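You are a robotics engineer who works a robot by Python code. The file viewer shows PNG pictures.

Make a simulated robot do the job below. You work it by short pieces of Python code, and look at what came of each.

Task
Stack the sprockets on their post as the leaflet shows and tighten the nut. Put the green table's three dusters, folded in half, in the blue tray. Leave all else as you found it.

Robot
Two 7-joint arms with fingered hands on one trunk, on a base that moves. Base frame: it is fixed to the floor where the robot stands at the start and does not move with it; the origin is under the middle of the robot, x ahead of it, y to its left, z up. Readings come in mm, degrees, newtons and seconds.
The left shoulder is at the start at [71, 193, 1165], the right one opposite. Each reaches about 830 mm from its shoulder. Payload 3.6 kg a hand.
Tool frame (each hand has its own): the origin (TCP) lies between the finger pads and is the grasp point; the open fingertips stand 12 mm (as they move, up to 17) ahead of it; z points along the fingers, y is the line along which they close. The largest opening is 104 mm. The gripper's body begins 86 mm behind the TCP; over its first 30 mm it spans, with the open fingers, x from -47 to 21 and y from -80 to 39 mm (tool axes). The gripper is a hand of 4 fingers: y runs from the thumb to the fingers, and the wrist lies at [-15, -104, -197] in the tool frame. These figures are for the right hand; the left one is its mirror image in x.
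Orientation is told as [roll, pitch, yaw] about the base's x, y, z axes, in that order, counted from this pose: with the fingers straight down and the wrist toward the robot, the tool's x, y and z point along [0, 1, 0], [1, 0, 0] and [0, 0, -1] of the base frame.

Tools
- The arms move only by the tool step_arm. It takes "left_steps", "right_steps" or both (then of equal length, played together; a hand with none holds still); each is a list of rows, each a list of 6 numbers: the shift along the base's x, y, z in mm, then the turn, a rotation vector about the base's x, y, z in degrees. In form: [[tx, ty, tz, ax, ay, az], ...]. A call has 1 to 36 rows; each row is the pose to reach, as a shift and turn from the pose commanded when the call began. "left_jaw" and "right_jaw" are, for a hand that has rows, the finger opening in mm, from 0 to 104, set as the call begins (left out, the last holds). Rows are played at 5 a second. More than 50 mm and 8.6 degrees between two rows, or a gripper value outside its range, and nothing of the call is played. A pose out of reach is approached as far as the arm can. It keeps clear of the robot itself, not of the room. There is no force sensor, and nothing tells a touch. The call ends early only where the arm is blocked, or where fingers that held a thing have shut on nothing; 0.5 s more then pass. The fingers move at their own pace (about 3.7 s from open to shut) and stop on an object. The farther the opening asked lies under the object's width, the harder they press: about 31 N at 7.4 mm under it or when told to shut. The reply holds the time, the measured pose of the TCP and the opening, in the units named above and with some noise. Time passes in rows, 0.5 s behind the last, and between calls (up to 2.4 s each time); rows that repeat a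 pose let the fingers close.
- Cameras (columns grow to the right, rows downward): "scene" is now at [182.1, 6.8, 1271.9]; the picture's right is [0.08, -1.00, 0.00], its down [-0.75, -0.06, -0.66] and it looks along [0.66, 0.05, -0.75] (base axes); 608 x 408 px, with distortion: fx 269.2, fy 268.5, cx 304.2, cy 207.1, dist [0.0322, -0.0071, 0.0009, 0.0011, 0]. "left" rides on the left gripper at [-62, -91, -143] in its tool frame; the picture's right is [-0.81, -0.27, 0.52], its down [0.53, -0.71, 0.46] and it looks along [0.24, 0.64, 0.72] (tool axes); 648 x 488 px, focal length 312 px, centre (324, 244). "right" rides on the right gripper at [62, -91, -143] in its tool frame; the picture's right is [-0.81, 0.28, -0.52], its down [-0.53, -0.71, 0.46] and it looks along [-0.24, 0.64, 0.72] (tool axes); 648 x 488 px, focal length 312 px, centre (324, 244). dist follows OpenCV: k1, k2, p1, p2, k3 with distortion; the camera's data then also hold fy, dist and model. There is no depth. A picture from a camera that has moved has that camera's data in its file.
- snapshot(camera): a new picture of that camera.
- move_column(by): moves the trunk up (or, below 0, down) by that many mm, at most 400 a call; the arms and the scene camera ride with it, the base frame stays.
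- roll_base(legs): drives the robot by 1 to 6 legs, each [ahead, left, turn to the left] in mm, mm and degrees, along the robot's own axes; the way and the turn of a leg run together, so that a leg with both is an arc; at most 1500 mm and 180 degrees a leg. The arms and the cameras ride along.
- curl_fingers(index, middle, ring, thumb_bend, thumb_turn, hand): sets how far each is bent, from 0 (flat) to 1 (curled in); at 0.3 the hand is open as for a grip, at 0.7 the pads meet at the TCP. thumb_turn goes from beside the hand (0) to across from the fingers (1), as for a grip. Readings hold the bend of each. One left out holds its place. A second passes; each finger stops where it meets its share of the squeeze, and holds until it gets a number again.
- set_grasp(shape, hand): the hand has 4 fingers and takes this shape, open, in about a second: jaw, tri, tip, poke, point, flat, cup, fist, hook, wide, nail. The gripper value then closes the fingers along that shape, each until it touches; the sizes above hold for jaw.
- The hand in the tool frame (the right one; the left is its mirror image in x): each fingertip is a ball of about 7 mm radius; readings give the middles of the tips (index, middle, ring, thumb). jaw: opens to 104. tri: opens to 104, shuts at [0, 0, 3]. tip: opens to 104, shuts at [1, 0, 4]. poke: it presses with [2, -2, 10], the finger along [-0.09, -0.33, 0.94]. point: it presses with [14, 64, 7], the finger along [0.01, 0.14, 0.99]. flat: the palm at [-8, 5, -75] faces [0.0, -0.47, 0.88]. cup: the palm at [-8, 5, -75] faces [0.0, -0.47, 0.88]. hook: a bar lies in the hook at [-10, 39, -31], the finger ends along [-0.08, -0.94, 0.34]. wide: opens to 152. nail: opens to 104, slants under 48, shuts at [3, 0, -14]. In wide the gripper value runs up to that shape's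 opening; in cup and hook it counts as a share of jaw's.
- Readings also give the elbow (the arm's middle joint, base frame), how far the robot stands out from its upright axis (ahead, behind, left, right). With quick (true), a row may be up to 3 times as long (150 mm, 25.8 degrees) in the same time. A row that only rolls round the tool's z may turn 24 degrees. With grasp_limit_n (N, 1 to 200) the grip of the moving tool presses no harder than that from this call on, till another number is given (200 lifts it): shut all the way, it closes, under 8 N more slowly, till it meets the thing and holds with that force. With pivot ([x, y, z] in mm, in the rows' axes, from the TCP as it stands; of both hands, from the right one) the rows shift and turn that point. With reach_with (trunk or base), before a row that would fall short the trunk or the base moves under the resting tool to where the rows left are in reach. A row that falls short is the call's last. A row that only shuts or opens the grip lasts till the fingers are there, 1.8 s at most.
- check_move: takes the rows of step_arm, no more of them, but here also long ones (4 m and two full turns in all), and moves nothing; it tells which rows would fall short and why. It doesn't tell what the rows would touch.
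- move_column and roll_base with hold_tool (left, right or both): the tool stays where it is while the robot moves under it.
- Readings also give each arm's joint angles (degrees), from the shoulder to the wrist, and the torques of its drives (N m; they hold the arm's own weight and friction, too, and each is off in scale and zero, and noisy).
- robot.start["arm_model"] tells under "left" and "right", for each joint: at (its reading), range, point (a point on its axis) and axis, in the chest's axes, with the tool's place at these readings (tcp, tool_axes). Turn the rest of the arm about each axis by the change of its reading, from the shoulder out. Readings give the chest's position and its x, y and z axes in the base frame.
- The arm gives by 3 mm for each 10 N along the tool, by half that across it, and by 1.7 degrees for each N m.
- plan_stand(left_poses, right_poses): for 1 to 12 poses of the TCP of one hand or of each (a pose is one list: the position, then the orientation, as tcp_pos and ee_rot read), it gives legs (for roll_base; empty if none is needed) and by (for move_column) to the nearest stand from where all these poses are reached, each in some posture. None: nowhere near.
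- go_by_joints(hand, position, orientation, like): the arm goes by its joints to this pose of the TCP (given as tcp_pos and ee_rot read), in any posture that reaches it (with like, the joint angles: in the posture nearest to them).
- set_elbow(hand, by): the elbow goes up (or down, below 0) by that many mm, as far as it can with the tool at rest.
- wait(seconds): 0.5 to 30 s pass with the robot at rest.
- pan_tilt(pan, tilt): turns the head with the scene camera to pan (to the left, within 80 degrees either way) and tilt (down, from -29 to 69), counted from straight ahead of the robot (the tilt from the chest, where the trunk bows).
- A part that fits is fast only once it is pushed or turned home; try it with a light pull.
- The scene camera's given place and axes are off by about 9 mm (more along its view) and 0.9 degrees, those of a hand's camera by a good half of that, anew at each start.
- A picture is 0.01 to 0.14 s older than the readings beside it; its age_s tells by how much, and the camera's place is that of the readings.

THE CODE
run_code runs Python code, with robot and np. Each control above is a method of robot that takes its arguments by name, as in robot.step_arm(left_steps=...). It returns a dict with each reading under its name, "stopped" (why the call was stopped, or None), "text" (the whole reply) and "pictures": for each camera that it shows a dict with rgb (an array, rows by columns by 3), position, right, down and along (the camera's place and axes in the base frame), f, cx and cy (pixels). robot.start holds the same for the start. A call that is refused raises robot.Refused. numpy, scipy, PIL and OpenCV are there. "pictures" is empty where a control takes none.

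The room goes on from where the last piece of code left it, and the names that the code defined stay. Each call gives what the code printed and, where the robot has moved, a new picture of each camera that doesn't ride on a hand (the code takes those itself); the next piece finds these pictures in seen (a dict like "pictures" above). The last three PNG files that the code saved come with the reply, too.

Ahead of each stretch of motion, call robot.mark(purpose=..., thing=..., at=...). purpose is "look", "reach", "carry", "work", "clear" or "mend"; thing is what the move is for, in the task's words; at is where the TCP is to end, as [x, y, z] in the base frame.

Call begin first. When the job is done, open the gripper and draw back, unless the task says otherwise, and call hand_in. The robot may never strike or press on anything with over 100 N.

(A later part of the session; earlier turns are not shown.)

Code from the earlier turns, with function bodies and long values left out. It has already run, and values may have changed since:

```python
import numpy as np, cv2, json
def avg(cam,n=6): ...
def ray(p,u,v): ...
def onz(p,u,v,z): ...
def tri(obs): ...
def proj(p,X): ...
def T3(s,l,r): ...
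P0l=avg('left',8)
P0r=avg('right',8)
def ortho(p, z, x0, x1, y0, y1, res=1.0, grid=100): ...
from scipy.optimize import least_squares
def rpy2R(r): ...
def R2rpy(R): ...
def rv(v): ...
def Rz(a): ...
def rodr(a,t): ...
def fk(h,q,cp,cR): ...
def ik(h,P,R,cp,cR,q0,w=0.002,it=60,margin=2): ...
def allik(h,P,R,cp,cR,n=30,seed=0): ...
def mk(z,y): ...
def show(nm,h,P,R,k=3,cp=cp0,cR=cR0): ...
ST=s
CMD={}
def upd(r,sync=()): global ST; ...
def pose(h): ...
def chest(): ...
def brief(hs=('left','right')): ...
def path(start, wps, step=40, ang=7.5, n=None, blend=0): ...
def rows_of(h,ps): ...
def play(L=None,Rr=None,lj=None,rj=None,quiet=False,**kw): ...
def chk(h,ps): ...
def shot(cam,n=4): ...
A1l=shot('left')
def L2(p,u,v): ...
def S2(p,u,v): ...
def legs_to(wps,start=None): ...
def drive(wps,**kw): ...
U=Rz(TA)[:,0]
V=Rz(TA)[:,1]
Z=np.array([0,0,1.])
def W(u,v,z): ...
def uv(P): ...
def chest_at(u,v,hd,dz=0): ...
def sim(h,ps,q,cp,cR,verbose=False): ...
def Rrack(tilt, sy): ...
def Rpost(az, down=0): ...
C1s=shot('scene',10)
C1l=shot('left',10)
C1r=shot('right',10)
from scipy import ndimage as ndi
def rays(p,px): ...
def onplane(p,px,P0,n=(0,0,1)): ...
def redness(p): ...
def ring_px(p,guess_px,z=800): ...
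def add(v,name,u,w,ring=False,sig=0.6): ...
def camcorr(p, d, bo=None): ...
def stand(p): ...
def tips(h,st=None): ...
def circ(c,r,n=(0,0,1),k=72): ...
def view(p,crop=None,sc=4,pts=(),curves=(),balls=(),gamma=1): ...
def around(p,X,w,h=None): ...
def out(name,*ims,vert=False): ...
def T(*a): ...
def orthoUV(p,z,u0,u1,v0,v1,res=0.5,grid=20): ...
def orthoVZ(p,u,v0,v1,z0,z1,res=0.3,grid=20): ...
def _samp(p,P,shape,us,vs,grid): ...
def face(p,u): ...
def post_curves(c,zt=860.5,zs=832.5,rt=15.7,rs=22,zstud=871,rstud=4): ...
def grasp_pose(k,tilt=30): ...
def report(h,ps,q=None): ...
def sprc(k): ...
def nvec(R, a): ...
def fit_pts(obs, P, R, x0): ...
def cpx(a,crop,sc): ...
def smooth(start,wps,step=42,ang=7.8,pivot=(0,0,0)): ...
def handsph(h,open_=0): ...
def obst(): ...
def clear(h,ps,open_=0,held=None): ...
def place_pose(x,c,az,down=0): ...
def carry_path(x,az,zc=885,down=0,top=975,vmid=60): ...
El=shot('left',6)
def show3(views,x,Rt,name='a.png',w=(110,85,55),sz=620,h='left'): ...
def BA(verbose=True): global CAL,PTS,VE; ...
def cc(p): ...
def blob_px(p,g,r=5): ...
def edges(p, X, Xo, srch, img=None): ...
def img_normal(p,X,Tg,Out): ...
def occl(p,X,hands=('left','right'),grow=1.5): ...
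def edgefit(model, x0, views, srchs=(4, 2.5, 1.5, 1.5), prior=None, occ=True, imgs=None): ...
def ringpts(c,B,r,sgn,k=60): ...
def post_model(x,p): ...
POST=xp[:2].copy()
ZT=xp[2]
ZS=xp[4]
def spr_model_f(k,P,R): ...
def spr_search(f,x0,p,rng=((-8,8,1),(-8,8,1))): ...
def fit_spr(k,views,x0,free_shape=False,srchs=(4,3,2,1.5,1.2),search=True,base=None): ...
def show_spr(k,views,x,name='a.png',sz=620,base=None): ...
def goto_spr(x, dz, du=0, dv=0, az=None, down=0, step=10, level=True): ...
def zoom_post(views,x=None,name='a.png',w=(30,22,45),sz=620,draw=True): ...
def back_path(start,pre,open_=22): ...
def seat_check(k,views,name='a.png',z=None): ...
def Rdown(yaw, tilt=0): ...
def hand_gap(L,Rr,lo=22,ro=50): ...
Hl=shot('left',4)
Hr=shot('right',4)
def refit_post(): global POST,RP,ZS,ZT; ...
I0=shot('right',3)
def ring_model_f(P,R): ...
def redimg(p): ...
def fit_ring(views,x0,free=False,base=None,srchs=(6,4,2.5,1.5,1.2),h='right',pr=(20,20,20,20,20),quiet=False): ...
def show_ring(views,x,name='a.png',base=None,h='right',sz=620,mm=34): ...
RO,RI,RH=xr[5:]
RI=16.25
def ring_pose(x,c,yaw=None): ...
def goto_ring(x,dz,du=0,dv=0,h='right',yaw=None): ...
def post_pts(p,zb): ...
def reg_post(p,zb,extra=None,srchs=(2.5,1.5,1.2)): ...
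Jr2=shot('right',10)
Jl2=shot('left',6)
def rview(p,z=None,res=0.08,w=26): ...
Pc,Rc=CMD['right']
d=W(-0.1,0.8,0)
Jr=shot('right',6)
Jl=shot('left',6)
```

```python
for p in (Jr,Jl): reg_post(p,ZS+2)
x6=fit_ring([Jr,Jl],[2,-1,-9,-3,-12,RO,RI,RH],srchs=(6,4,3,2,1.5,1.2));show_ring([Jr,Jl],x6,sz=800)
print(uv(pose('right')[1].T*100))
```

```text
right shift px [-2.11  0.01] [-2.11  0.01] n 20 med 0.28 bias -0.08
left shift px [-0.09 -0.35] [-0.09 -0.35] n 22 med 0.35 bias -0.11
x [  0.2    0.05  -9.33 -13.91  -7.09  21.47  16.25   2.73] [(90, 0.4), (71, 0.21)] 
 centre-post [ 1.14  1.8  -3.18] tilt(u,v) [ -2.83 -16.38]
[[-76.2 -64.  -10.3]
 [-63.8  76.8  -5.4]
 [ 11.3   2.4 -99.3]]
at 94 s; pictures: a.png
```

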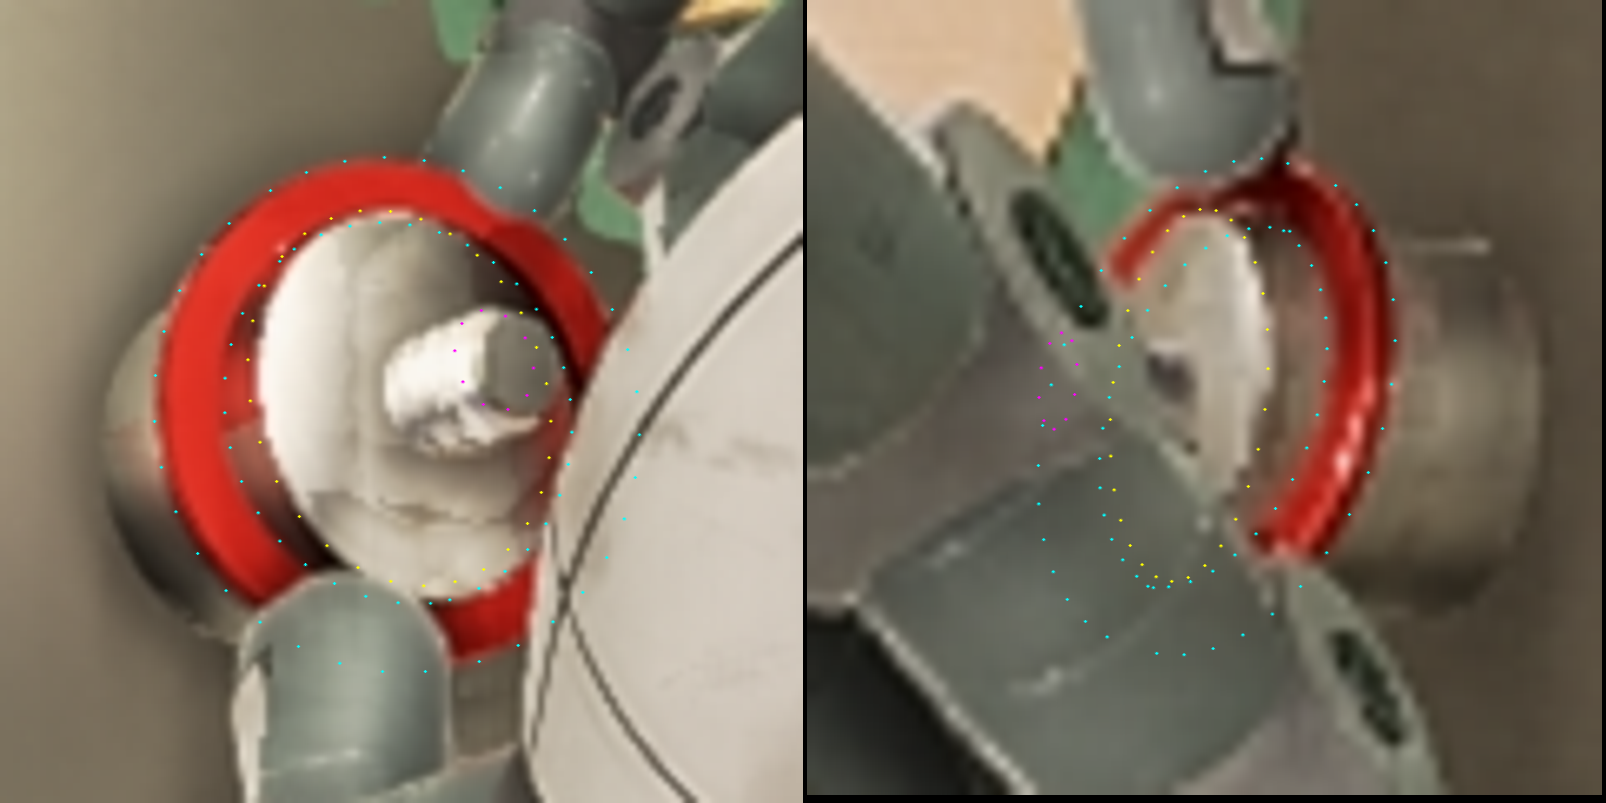

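```python
robot.mark(purpose='mend',thing='first spacer, cocked on the post',at=list(CMD['right'][0]-Z*12))
def rot_about(ps,axis,deg,piv):
    Rm=rv(np.array(axis)/np.linalg.norm(axis)*deg);return piv+Rm@(ps[0]-piv),Rm@ps[1]
Pm,Rm=pose('right');n=-(Rm@rv([x6[3],x6[4],0]))[:,2];hi=-n*[1,1,0];hi/=np.linalg.norm(hi);axl=np.cross(n,Z)
print(uv(hi*100),uv(axl*100))
s0=(Pm+Z*0.6,CMD['right'][1]);far=W(*POST,ZT)+hi*15.7
s1=rot_about(s0,axl,5,far);s2=rot_about(s0,axl,10,far);s3=(s2[0]+hi*0.7,s2[1])
play(Rr=[s0,s1,s2,s3]);print(CMD['right'][0],ST['right_fingertips'])
Jr=shot('right',6);Jl=shot('left',6)
x7=fit_ring([Jr,Jl],x6*[1,1,1,1,1,0,0,0]+[0,0,0,0,0,RO,RI,RH],srchs=(5,3,2,1.5,1.2));show_ring([Jr,Jl],x7,sz=800)
```

```text
[17.  98.5 -0. ] [-28.6   4.9   0. ]
t 94.5 stopped None base [899.9, -566.1, 96.8] chest [895.2, -510.5, 1175.7]
right [860.9, -120.6, 851.6] [1.9, 9.7, 122.7] w 30.0 q [84.2, 32.1, -71.6, 117.7, -136.5, 83.3, -127.9] elb [1198.0, -219.0, 1017.0]
[ 860.6 -119.4  851.9] [[2.1, 20.1, -13.3], [-8.7, -1.4, -57.5], [-24.6, -5.2, -64.0], [1.6, -25.0, -13.8]]
x [  2.01  -1.34 -13.   -21.47  -4.24  20.92  16.25   2.73] [(97, 0.32), (60, 0.25)] 
 centre-post [ 0.83 -0.54  3.48] tilt(u,v) [  5.82 -10.4 ]
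at 95 s; pictures: scene, a.png
```

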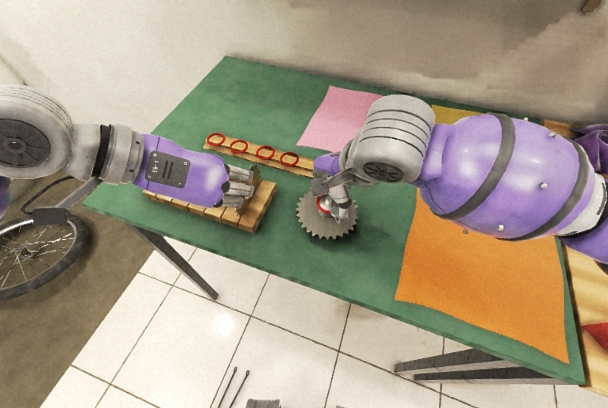

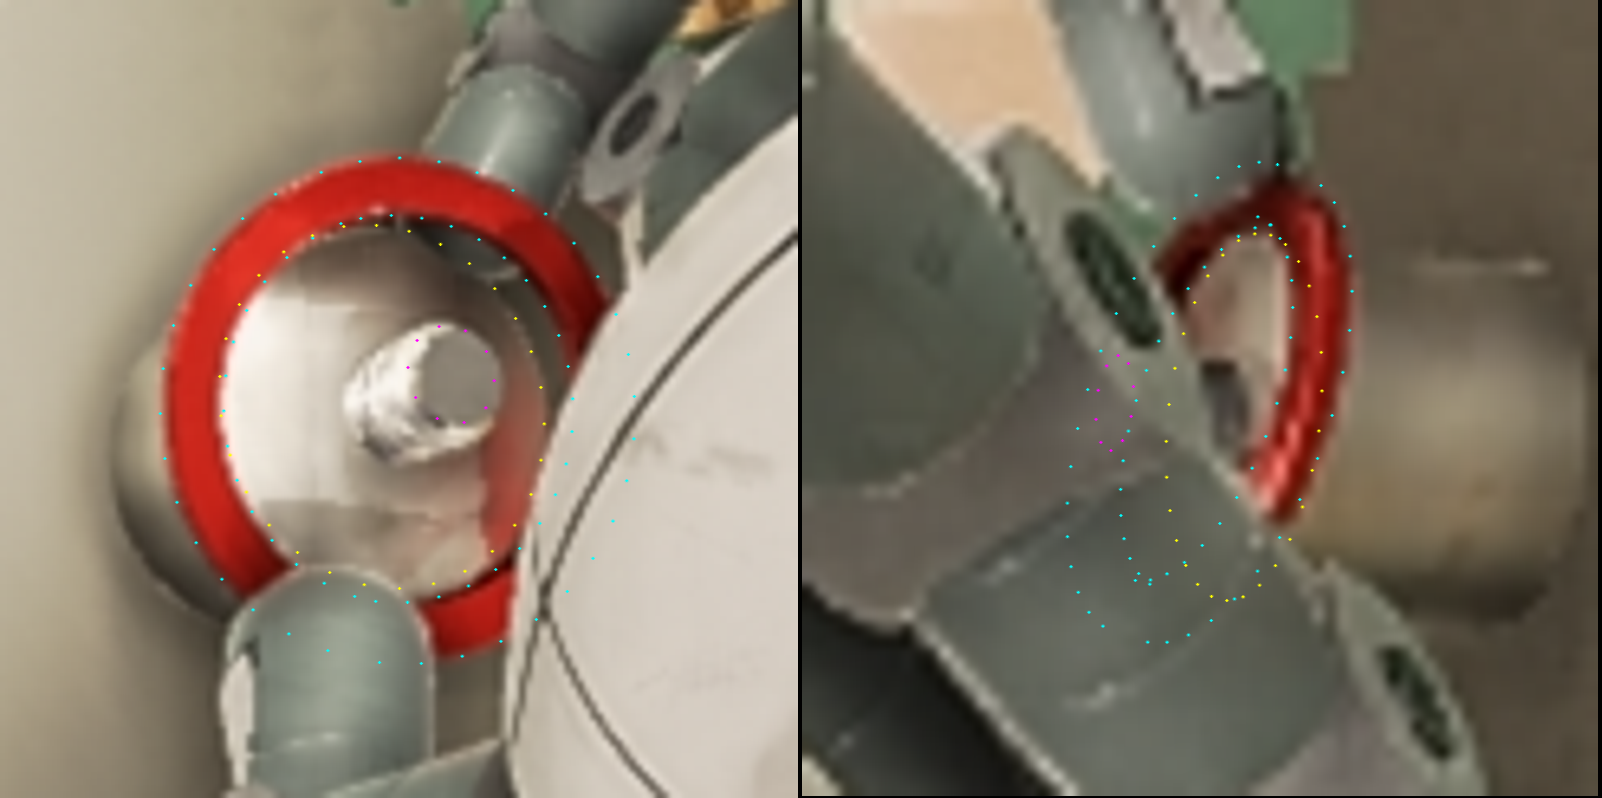

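```python
Pc,Rc=CMD['right']
play(Rr=[(Pc-Z*1.5,Rc)],quiet=True)
play(Rr=[(Pc-Z*1.5,Rc)],rj=48);print(ST['right_fingertips'])
Jr=shot('right',6);Jl=shot('left',6)
out('a.png',view(cc(Jr),around(cc(Jr),W(*POST,ZT-8),75),6),view(cc(Jl),around(cc(Jl),W(*POST,ZT-8),45),10))
```

```text
t 96.3 stopped None base [899.9, -566.1, 96.8] chest [895.1, -510.4, 1175.7]
right [860.7, -119.6, 850.6] [1.9, 9.6, 122.7] w 48.4 q [84.1, 32.1, -71.6, 117.5, -136.7, 83.1, -128.0] elb [1198.0, -219.0, 1017.0]
[[0.9, 30.7, -14.2], [-9.1, -3.3, -48.7], [-25.0, -6.8, -55.5], [0.3, -32.0, -13.8]]
at 97 s; pictures: scene, a.png
```

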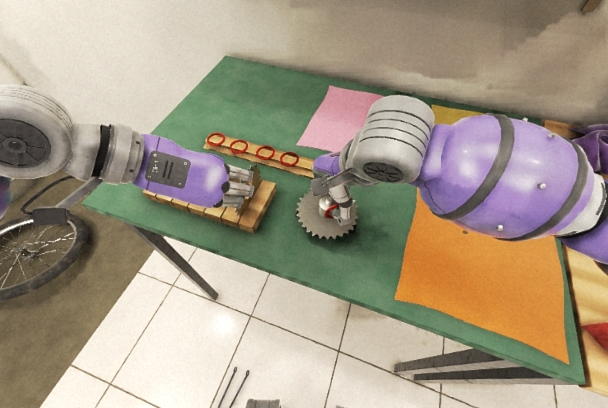

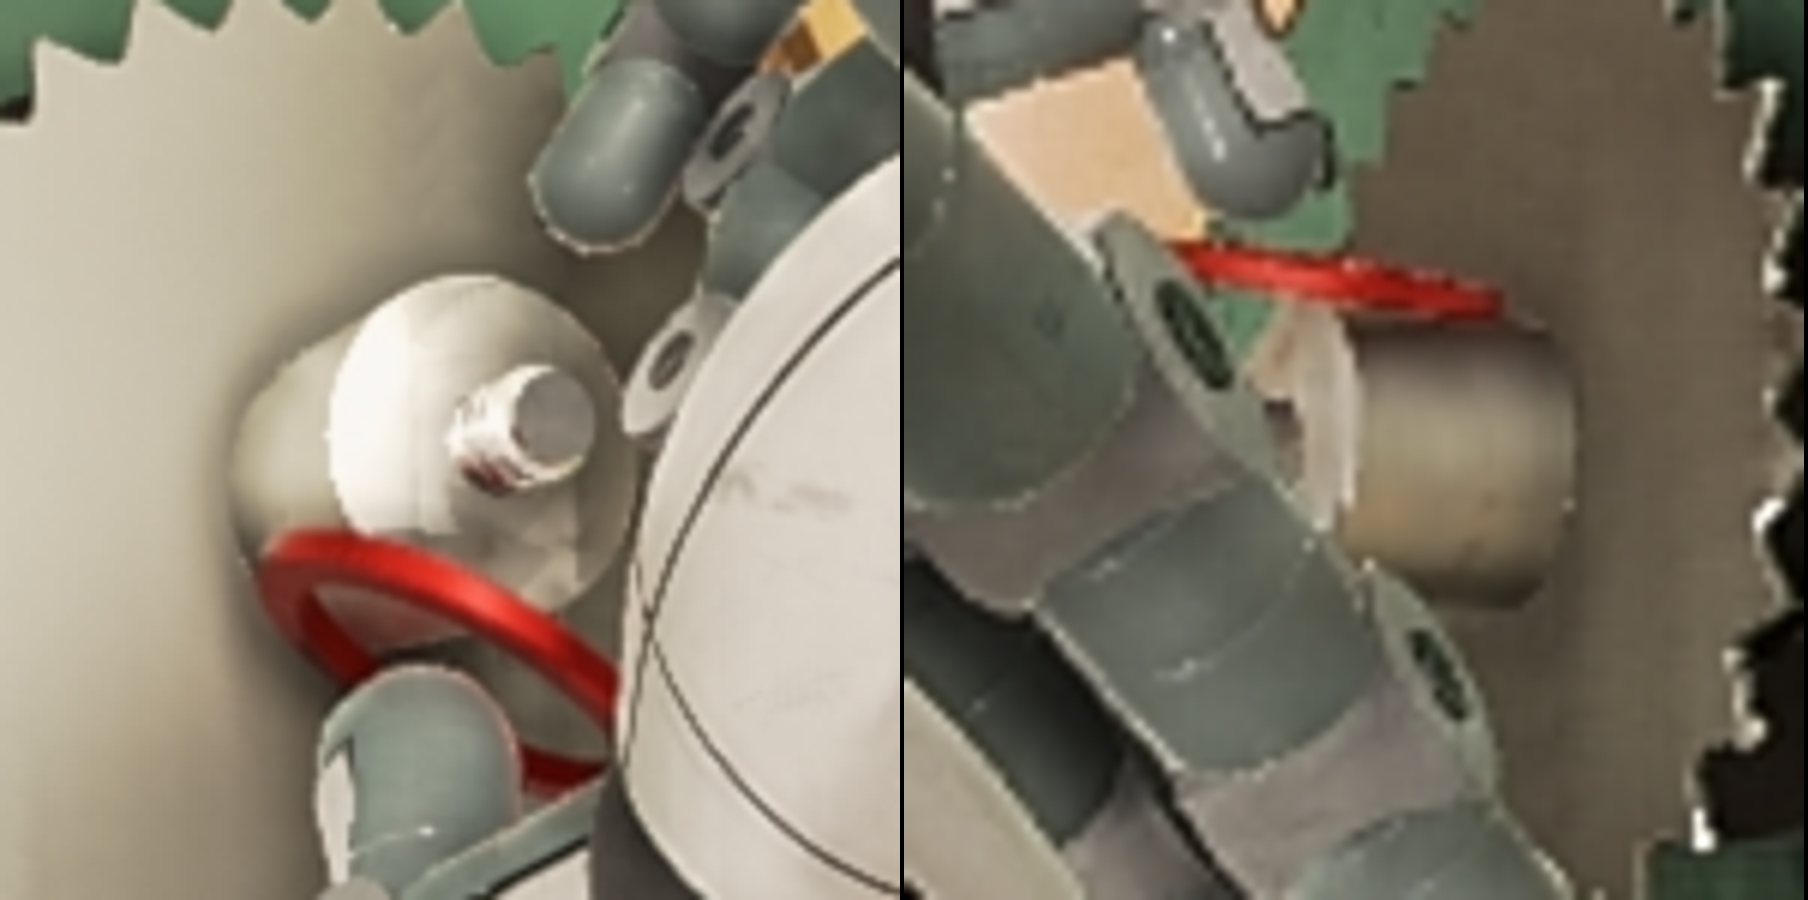

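```python
Js=shot('scene',8)
a=np.radians(-45);rad=U*np.cos(a)+V*np.sin(a)
Rb=mk(-rad,Z)
best=None
for ang in (-25,-35,-45):
    a=np.radians(ang);rad=U*np.cos(a)+V*np.sin(a);Rb=mk(-rad,Z);base=(W(*POST,ZS+2+21)+rad*18,Rb)
    xx=fit_ring([Jr,Jl,Js],[0,0,0,0,0,RO,RI,RH],base=base,srchs=(12,8,6,4,3,2,1.5,1.2))
show_ring([Jr,Jl,Js],xx,base=base,mm=40)
print(uv(tips('right'))-np.r_[POST,ZT])
```

```text
x [ -0.15  -2.06  -2.46  -0.11 -30.64  20.92  16.25   3.24] [(85, 0.22), (127, 0.63), (69, 0.37)] 
 centre-post [18.61 -8.51 -5.99] tilt(u,v) [ 32.34 -47.3 ]
x [ -3.7   -2.06  -2.12  -0.11 -20.64  20.92  16.25   3.24] [(85, 0.23), (127, 0.63), (69, 0.37)] 
 centre-post [18.61 -8.51 -5.99] tilt(u,v) [ 32.34 -47.3 ]
x [ -7.14  -2.06  -1.18  -0.11 -10.64  20.92  16.25   3.24] [(85, 0.23), (127, 0.63), (69, 0.37)] 
 centre-post [18.61 -8.51 -5.98] tilt(u,v) [ 32.34 -47.3 ]
[[-19.3  25.3  -1.7]
 [  7.2  11.4  37.6]
 [ 21.   20.1  44.4]
 [ 21.5 -21.3   8.3]]
at 97 s; pictures: a.png
```

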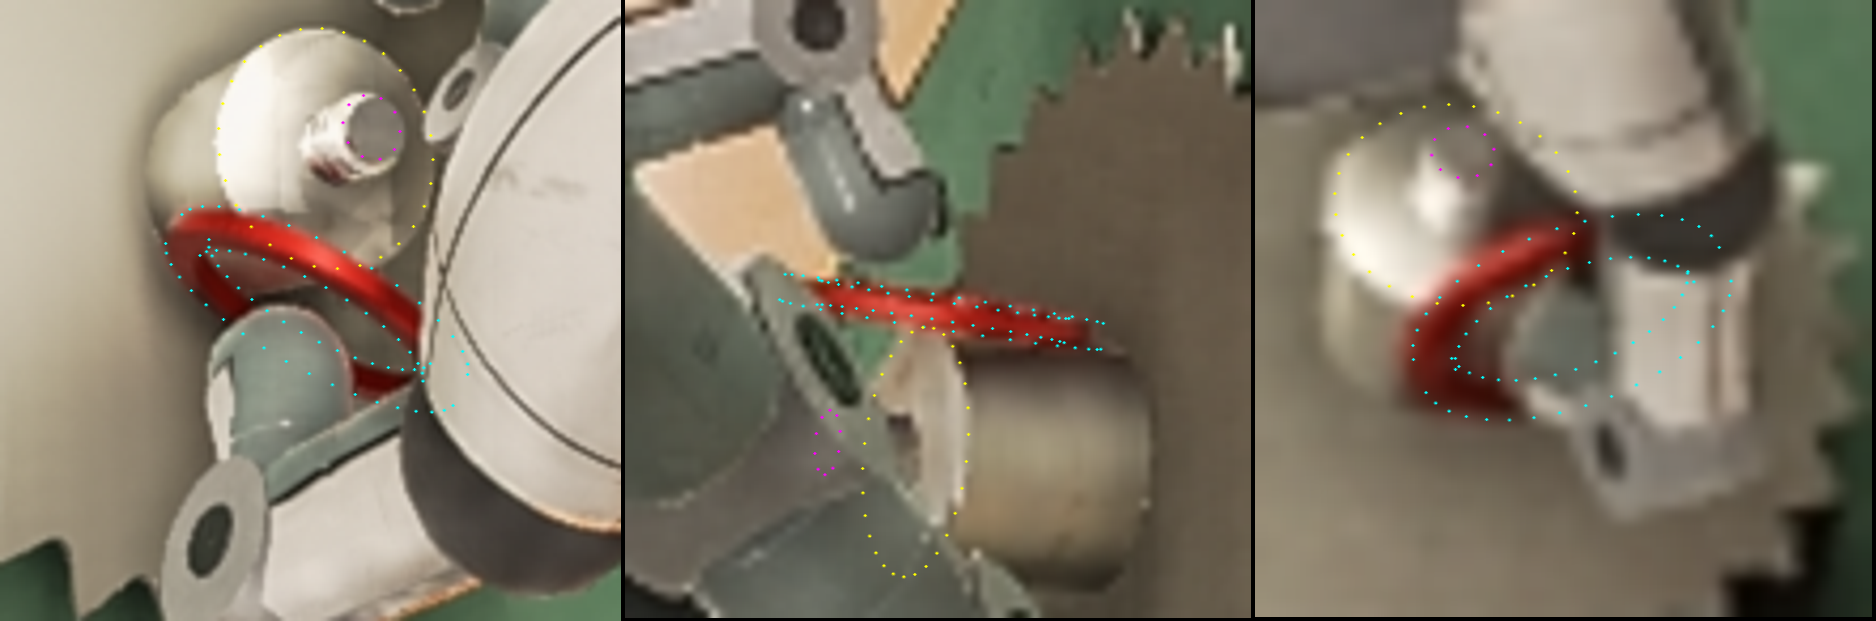

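```python
nr=W(0.56,-0.83,0);nr/=np.linalg.norm(nr);top=W(POST[0]+18.6,POST[1]-8.5,ZT+15)
it=np.array(ST['right_fingertips'][0]);Pc,Rc=CMD['right'];R1=Rdown(25)
def tip_at(X,R): return (X-R@it,R)
w=[(Pc+nr*3+Z*8,Rc),(Pc+nr*5+Z*27,Rc),tip_at(top-nr*12+Z*10,R1),tip_at(top-nr*10+Z*1.5,R1)]
pr=path(CMD['right'],w,step=14)+path(w[-1],[tip_at(top+nr*4+Z*0.5,R1)],step=3.5)
robot.mark(purpose='mend',thing='first spacer, standing on edge',at=list(pr[-1][0]))
hand_gap([CMD['left']],pr)
play(Rr=pr)
Jr=shot('right',4);Jl=shot('left',4);Js=shot('scene',4)
cq=W(POST[0]+20,POST[1]-20,ZS+5)
out('a.png',view(cc(Jr),around(cc(Jr),cq,100),3.2),view(cc(Jl),around(cc(Jl),cq,80),4),view(cc(Js),around(cc(Js),cq,40),8))
```

```text
hand gap 87
t 99.3 stopped None base [899.9, -566.1, 96.8] chest [895.0, -510.2, 1175.1]
right [887.1, -164.1, 862.8] [0.0, 0.0, 107.0] w 48.4 q [78.6, 35.0, -75.3, 135.9, -156.8, 97.6, -105.4] elb [1214.0, -239.0, 998.0]
at 99 s; pictures: scene, a.png
```

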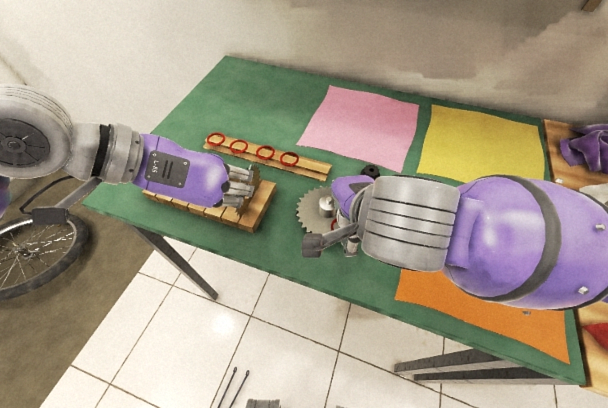

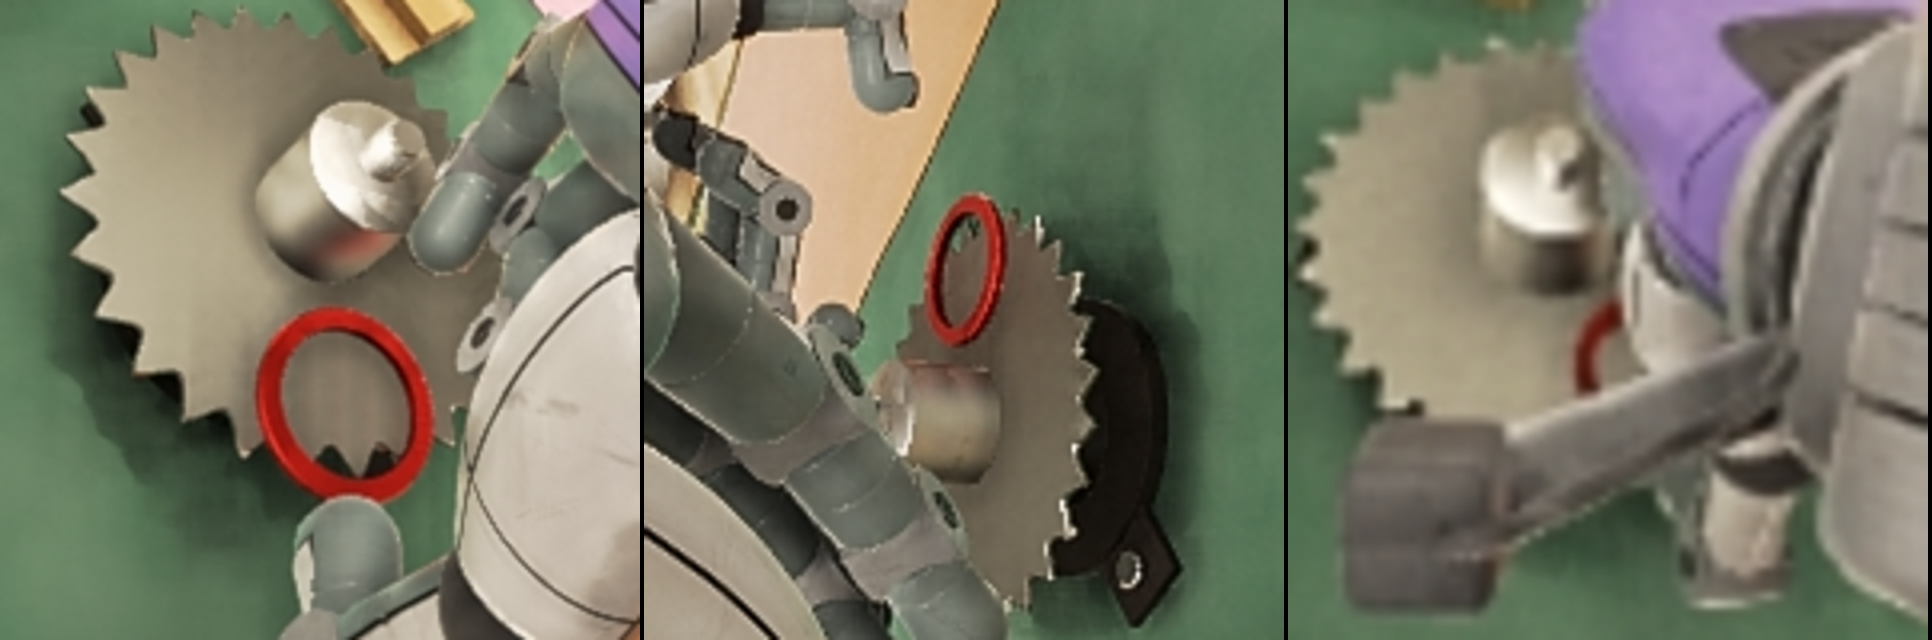

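```python
base=(W(POST[0]+33,POST[1]-27,ZS+3.4),Rdown(0))
xx=fit_ring([Jr,Jl],[0,0,0,0,0,RO,RI,RH],base=base,srchs=(8,6,4,3,2,1.5,1.2))
RC=base[0]+base[1]@xx[:3]
tp=tips('right');q=cc(Jl)
out('a.png',view(q,around(q,tp[3],30),14,balls=tp,pts=[[tp[3]-Z*k for k in (0,7,9,11)]]),view(q,around(q,tp[0],30),14,balls=tp,pts=[[tp[0]-Z*k for k in (0,7,9,11)]]))
```

```text
x [-3.47  0.99  0.1  -0.4  -0.5  20.92 15.82  2.73] [(135, 0.2), (144, 0.29)] 
 centre-post [ 36.47 -26.01 -23.63] tilt(u,v) [-0.5 -0.4]
at 99 s; pictures: a.png
```

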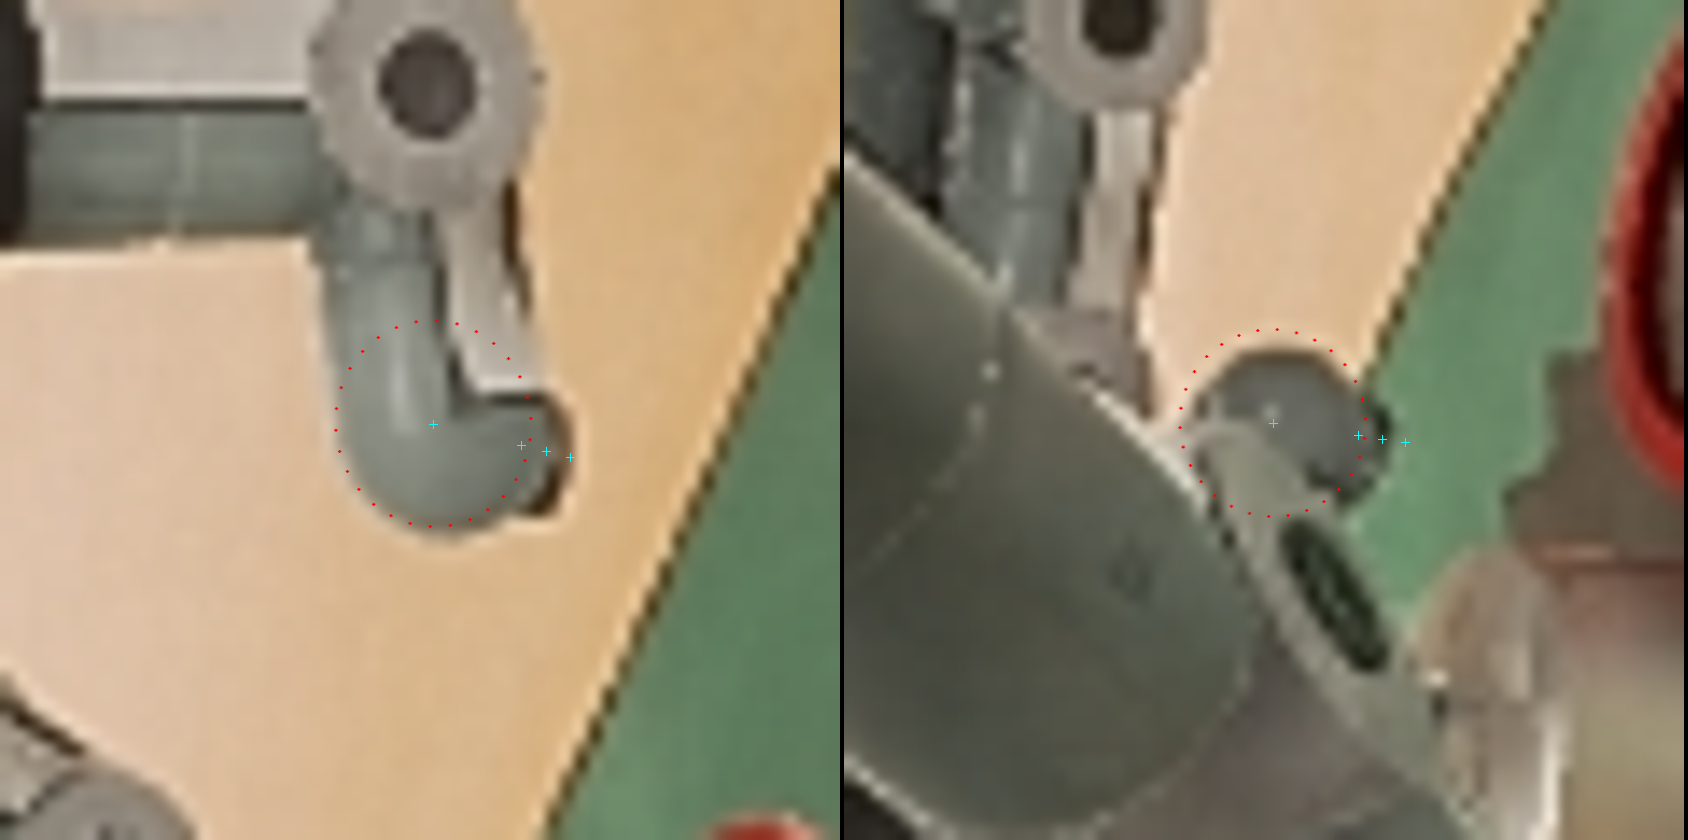

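```python
Rg_=Rdown(10);zs=ZS+2.0
def nail_pose(c,zsurf,R,drop=10.3): 
    m=np.array([1.6,-0.75,-14.0]);return np.array([c[0],c[1],zsurf+drop])-R@m,R
Pn,_=nail_pose(RC,zs,Rg_)
robot.mark(purpose='mend',thing='first spacer, gripped anew',at=list(Pn))
play(Rr=path(CMD['right'],[(Pn+Z*26,Rg_,14),(Pn+Z*6,Rg_,10),(Pn+Z*2,Rg_,4),(Pn-Z*0.6,Rg_,1.5)]));print(CMD['right'][0],ST['right_fingertips'])
Jr=shot('right',4);Jl=shot('left',4)
out('a.png',view(cc(Jr),around(cc(Jr),RC,75),6),view(cc(Jl),around(cc(Jl),RC,45),10,balls=tips('right')[[0,3]]))
```

```text
t 101.2 stopped None base [899.9, -566.1, 96.8] chest [895.0, -510.2, 1175.1]
right [892.2, -149.9, 831.8] [0.2, 0.0, 92.1] w 48.4 q [88.8, 32.6, -90.7, 129.7, -156.5, 98.9, -82.8] elb [1198.0, -213.0, 1028.0]
[ 892.4 -150.1  832. ] [[0.9, 30.7, -14.2], [-9.1, -3.3, -48.7], [-25.0, -6.8, -55.5], [0.3, -32.0, -13.8]]
at 101 s; pictures: scene, a.png
```

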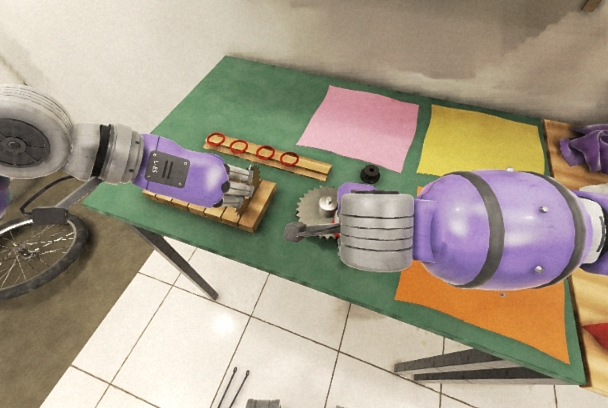

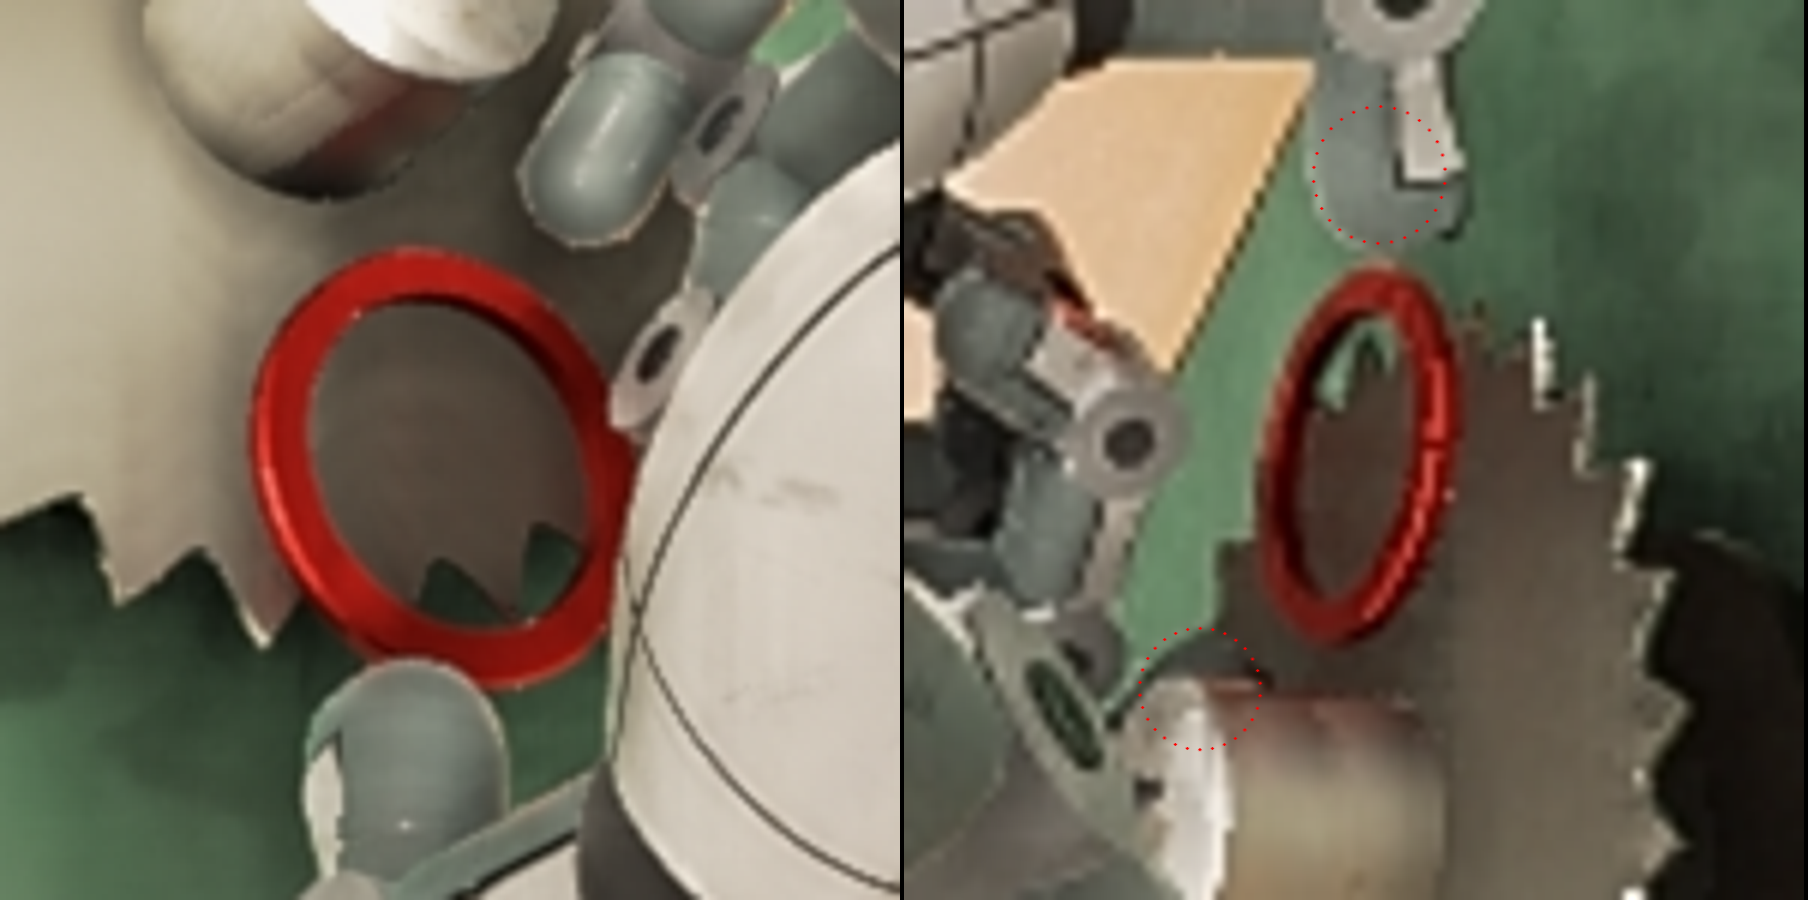

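```python
Pc,Rc=CMD['right']
play(Rr=[(Pc-Z*1,Rc),(Pc-Z*2.2,Rc)]);print(CMD['right'][0],ST['right_fingertips'])
```

```text
t 101.9 stopped None base [899.9, -566.1, 96.8] chest [895.0, -510.1, 1174.4]
right [892.2, -149.8, 830.3] [0.2, -0.1, 92.1] w 48.4 q [91.7, 32.5, -93.7, 129.7, -155.4, 97.8, -80.3] elb [1197.0, -207.0, 1038.0]
[ 892.4 -150.1  829.8] [[0.9, 30.7, -14.2], [-9.1, -3.3, -48.7], [-25.0, -6.8, -55.5], [0.3, -32.0, -13.8]]
at 102 s; pictures: scene
```

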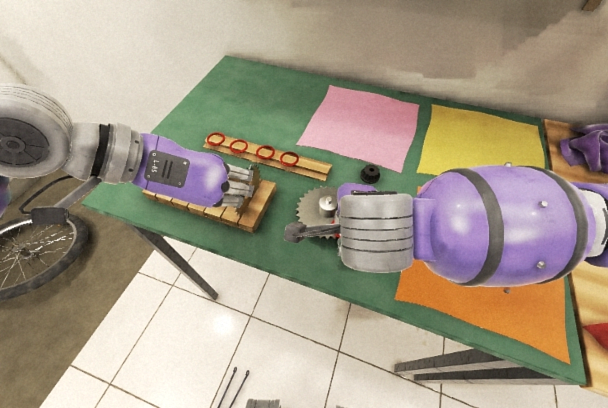

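```python
Pc,Rc=CMD['right']
play(Rr=[(Pc+Z*0.3,Rc)],rj=0,grasp_limit_n=7);print(ST['right_fingertips'])
Pc,Rc=CMD['right']
play(Rr=path(CMD['right'],[(Pc+Z*16,Rc)],step=6));print(ST['right_fingertips'])
Jr=shot('right',4);Jl=shot('left',4)
XR=fit_ring([Jr,Jl],[1.6,-0.75,-7.5,0,0,RO,RI,RH]);show_ring([Jr,Jl],XR,sz=800)
```

```text
t 103.2 stopped None base [899.9, -566.1, 96.8] chest [895.0, -510.2, 1174.4]
right [892.2, -150.1, 830.7] [0.2, 0.0, 92.1] w 34.7 q [91.7, 32.5, -93.6, 129.7, -155.2, 97.9, -80.4] elb [1197.0, -207.0, 1038.0]
[[1.8, 24.5, -14.4], [-9.0, -4.1, -51.6], [-24.3, -6.4, -58.3], [0.9, -27.0, -14.0]]
t 104.2 stopped None base [899.9, -566.1, 96.8] chest [895.0, -510.0, 1174.0]
right [892.4, -150.5, 846.1] [0.2, -0.1, 92.1] w 34.3 q [97.4, 32.3, -96.3, 131.3, -151.0, 97.9, -77.2] elb [1195.0, -195.0, 1061.0]
[[1.8, 24.5, -14.4], [-8.6, -2.7, -58.6], [-25.8, -4.7, -65.5], [2.2, -27.7, -14.0]]
x [ 1.8  -0.34 -5.54  1.4  -4.09 21.69 16.24  2.73] [(112, 0.35), (130, 0.35)] 
 centre-post [ 36.26 -26.06  -9.57] tilt(u,v) [-4.05  0.6 ]
at 104 s; pictures: scene, a.png
```

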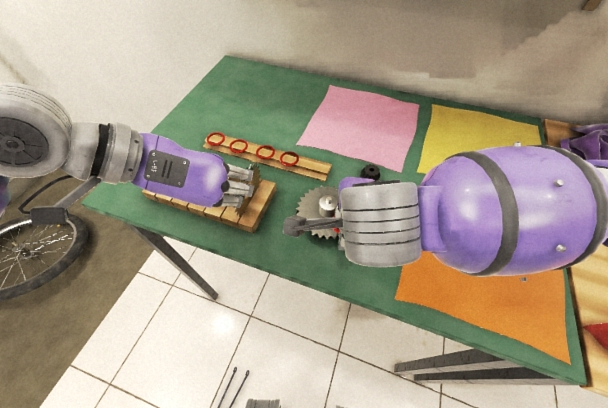

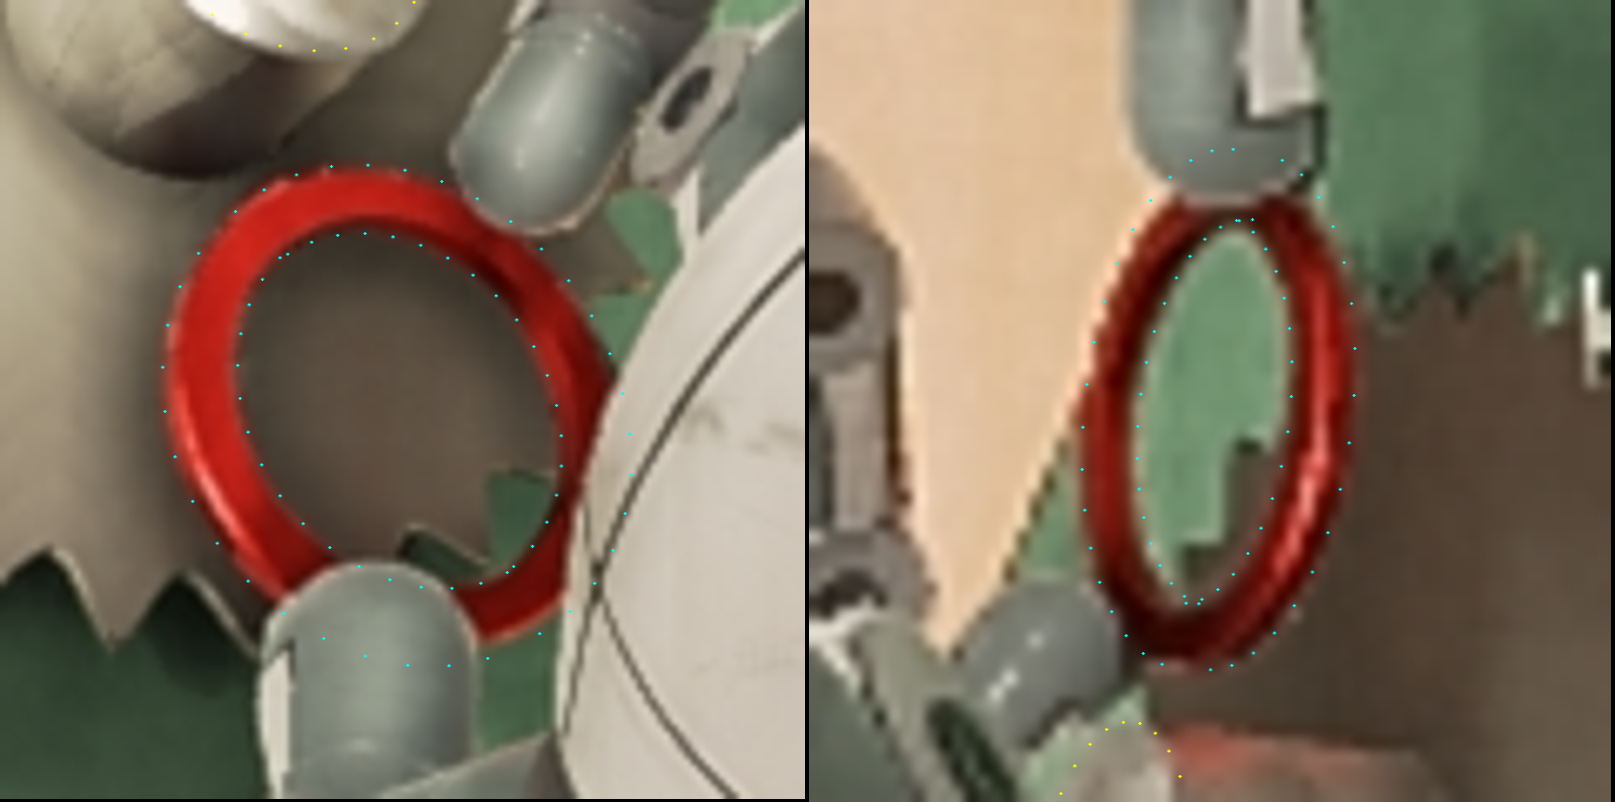

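```python
def fit_ring(views,x0,free=False,base=None,srchs=(6,4,2.5,1.5,1.2),h='right',pr=(20,20,20,20,20),quiet=False):
    P,R=base or pose(h);f0=ring_model_f(P,R);vs=[cc(p) for p in views];im=[redimg(p) for p in views]
    tp=np.vstack([tips('left'),tips('right')]);nv=len(vs)
    y=np.r_[np.array(x0,float)[:5],RO,RI,RH,np.full(nv,0.2)];y0=y.copy();sg=np.r_[pr,[.5,.5,.5] if free else [.003,.003,.003],np.full(nv,.25)]
    for sr in srchs:
        D=[]
        for p,a,pp in zip(vs,im,views):
            X,Tg,O,_=f0(y,p);n=img_normal(p,X,Tg,O);q=proj(p,X)
            o=p['position'];d=X-o;L=np.linalg.norm(d,axis=1);d/=L[:,None];C=tp-o;t=d@C.T;pe=np.sqrt(np.maximum((C**2).sum(1)-t**2,0));use=~((pe<9)&(t<L[:,None]+4)).any(1)
            s_=np.arange(-sr-1,sr+1.01,.25);S=q[:,None]+n[:,None]*s_[None,:,None]
            pf=ndi.map_coordinates(a,[S[...,1],S[...,0]],order=1,mode='nearest');g=-ndi.gaussian_filter1d(pf,2,axis=1,order=1,mode='nearest')*4
            w=g*np.exp(-.5*(s_/(1.3*sr))**2);w[:,:3]=0;w[:,-3:]=0;i=np.clip(w.argmax(1),1,len(s_)-2);k=np.arange(len(i))
            i=np.clip(np.where(g[k,i+1]>g[k,i],i+1,np.where(g[k,i-1]>g[k,i],i-1,i)),1,len(s_)-2)
            den=g[k,i-1]-2*g[k,i]+g[k,i+1];d=s_[i]+.25*np.clip(.5*(g[k,i-1]-g[k,i+1])/np.where(den<-1e-9,den,-1e9),-1,1)
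            D.append((p,q+n*d[:,None],n,use&(g[k,i]>14)))
        def rr(y): return [(((proj(p,f0(y,p)[0])-e)*n).sum(1)+y[8+j])[ok] for j,(p,e,n,ok) in enumerate(D)]
        def res(y):
            r=np.concatenate(rr(y))/.25;s2=max(1,sr)**2;return np.r_[np.sign(r)*np.sqrt(s2*np.log1p(r*r/s2)),(y-y0)/sg*3]
        y=least_squares(res,y,x_scale=np.minimum(sg,1)).x
    info=[(len(r),round(float(np.median(np.abs(r))),2) if len(r) else None) for r in rr(y)];x=y[:8]
    c=P+R@x[:3];n=-(R@rv([x[3],x[4],0]))[:,2]
    if not quiet:
        with np.printoptions(precision=2): print('x',y,info,'\n centre-post',uv(c)-np.r_[POST,ZT],'tilt(u,v)',np.degrees(uv(n)[:2]))
    return x
xr=fit_ring([Hr,El,C1l,C1r,I0,C1s,P0l,P0r,A1l],[0,0,0,0,0],free=True,base=(PTS['ring3'],Rdown(0)),srchs=(2.5,1.5,1.2))
xr2=fit_ring([Hr,El,C1l,C1r,C1s,P0l,P0r,A1l,Hl],[0,0,0,0,0],free=True,base=(PTS['ring2'],Rdown(0)),srchs=(2.5,1.5,1.2))
RO,RI,RH=(xr[5:]+xr2[5:])/2
XR=fit_ring([Jr,Jl],XR,srchs=(3,2,1.5,1.2))
YAW=30
t1=ring_pose(XR,W(*POST,ZT+19));t2=ring_pose(XR,W(*POST,ZT+7));Pc,Rc=CMD['right']
pr=smooth(CMD['right'],[(Pc+Z*24,Rc),t1],step=11,ang=4)+path(t1,[t2],step=6)
pl=path(CMD['left'],[(CMD['left'][0]+W(-25,0,22),None)],step=10)
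robot.mark(purpose='carry',thing='first spacer',at=list(t2[0]))
hand_gap(pl,pr,22,36)
play(L=pl,Rr=pr);print(ST['right_fingertips'])
Jr=shot('right',8);Jl=shot('left',8)
XR=fit_ring([Jr,Jl],XR,srchs=(4,3,2,1.5,1.2));show_ring([Jr,Jl],XR,sz=800)
```

```text
x [-0.04  0.1  -0.04  0.52  0.31 20.76 16.16  2.37  0.29  0.18  0.24  0.23  0.28  0.17 -0.04  0.01  0.01] [(144, 0.34), (71, 0.14), (144, 0.25), (144, 0.28), (140, 0.31), (144, 0.25), (138, 0.24), (144, 0.21), (140, 0.26)] 
 centre-post [-121.16  115.84  -47.66] tilt(u,v) [0.31 0.52]
x [ 0.05 -0.05 -0.08  0.45 -0.04 20.75 16.13  2.44  0.27  0.26  0.2   0.19  0.28  0.06  0.09  0.03  0.27] [(144, 0.26), (125, 0.19), (144, 0.28), (144, 0.29), (144, 0.2), (141, 0.24), (144, 0.28), (143, 0.25), (144, 0.29)] 
 centre-post [-179.24  116.12  -47.59] tilt(u,v) [-0.04  0.45]
x [ 2.46 -0.4  -5.87  0.42 -5.32 20.75 16.14  2.41  0.64  0.07] [(113, 0.45), (129, 0.3)] 
 centre-post [ 35.62 -26.23  -9.24] tilt(u,v) [-5.09 -0.58]
hand gap 84
t 106.5 stopped None base [899.9, -566.1, 96.8] chest [895.1, -510.2, 1175.1]
left [676.2, -162.9, 942.0] [35.0, 0.1, -8.2] w 21.4 q [49.3, 72.8, -24.4, 129.7, 96.9, -53.3, -77.3] elb [402.0, -489.0, 1078.0]
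right [859.4, -119.1, 862.1] [5.5, -0.5, 112.2] w 34.3 q [103.4, 37.1, -96.8, 125.9, -145.7, 72.1, -95.4] elb [1218.0, -196.0, 1094.0]
[[1.8, 24.5, -14.4], [-8.6, -2.7, -58.6], [-25.8, -4.7, -65.5], [2.2, -27.7, -14.0]]
x [ 2.66 -0.64 -6.05  1.1  -4.72 20.75 16.14  2.41  0.24  0.03] [(113, 0.36), (132, 0.28)] 
 centre-post [-0.53 -0.54  7.15] tilt(u,v) [0.37 0.91]
at 107 s; pictures: scene, a.png
```

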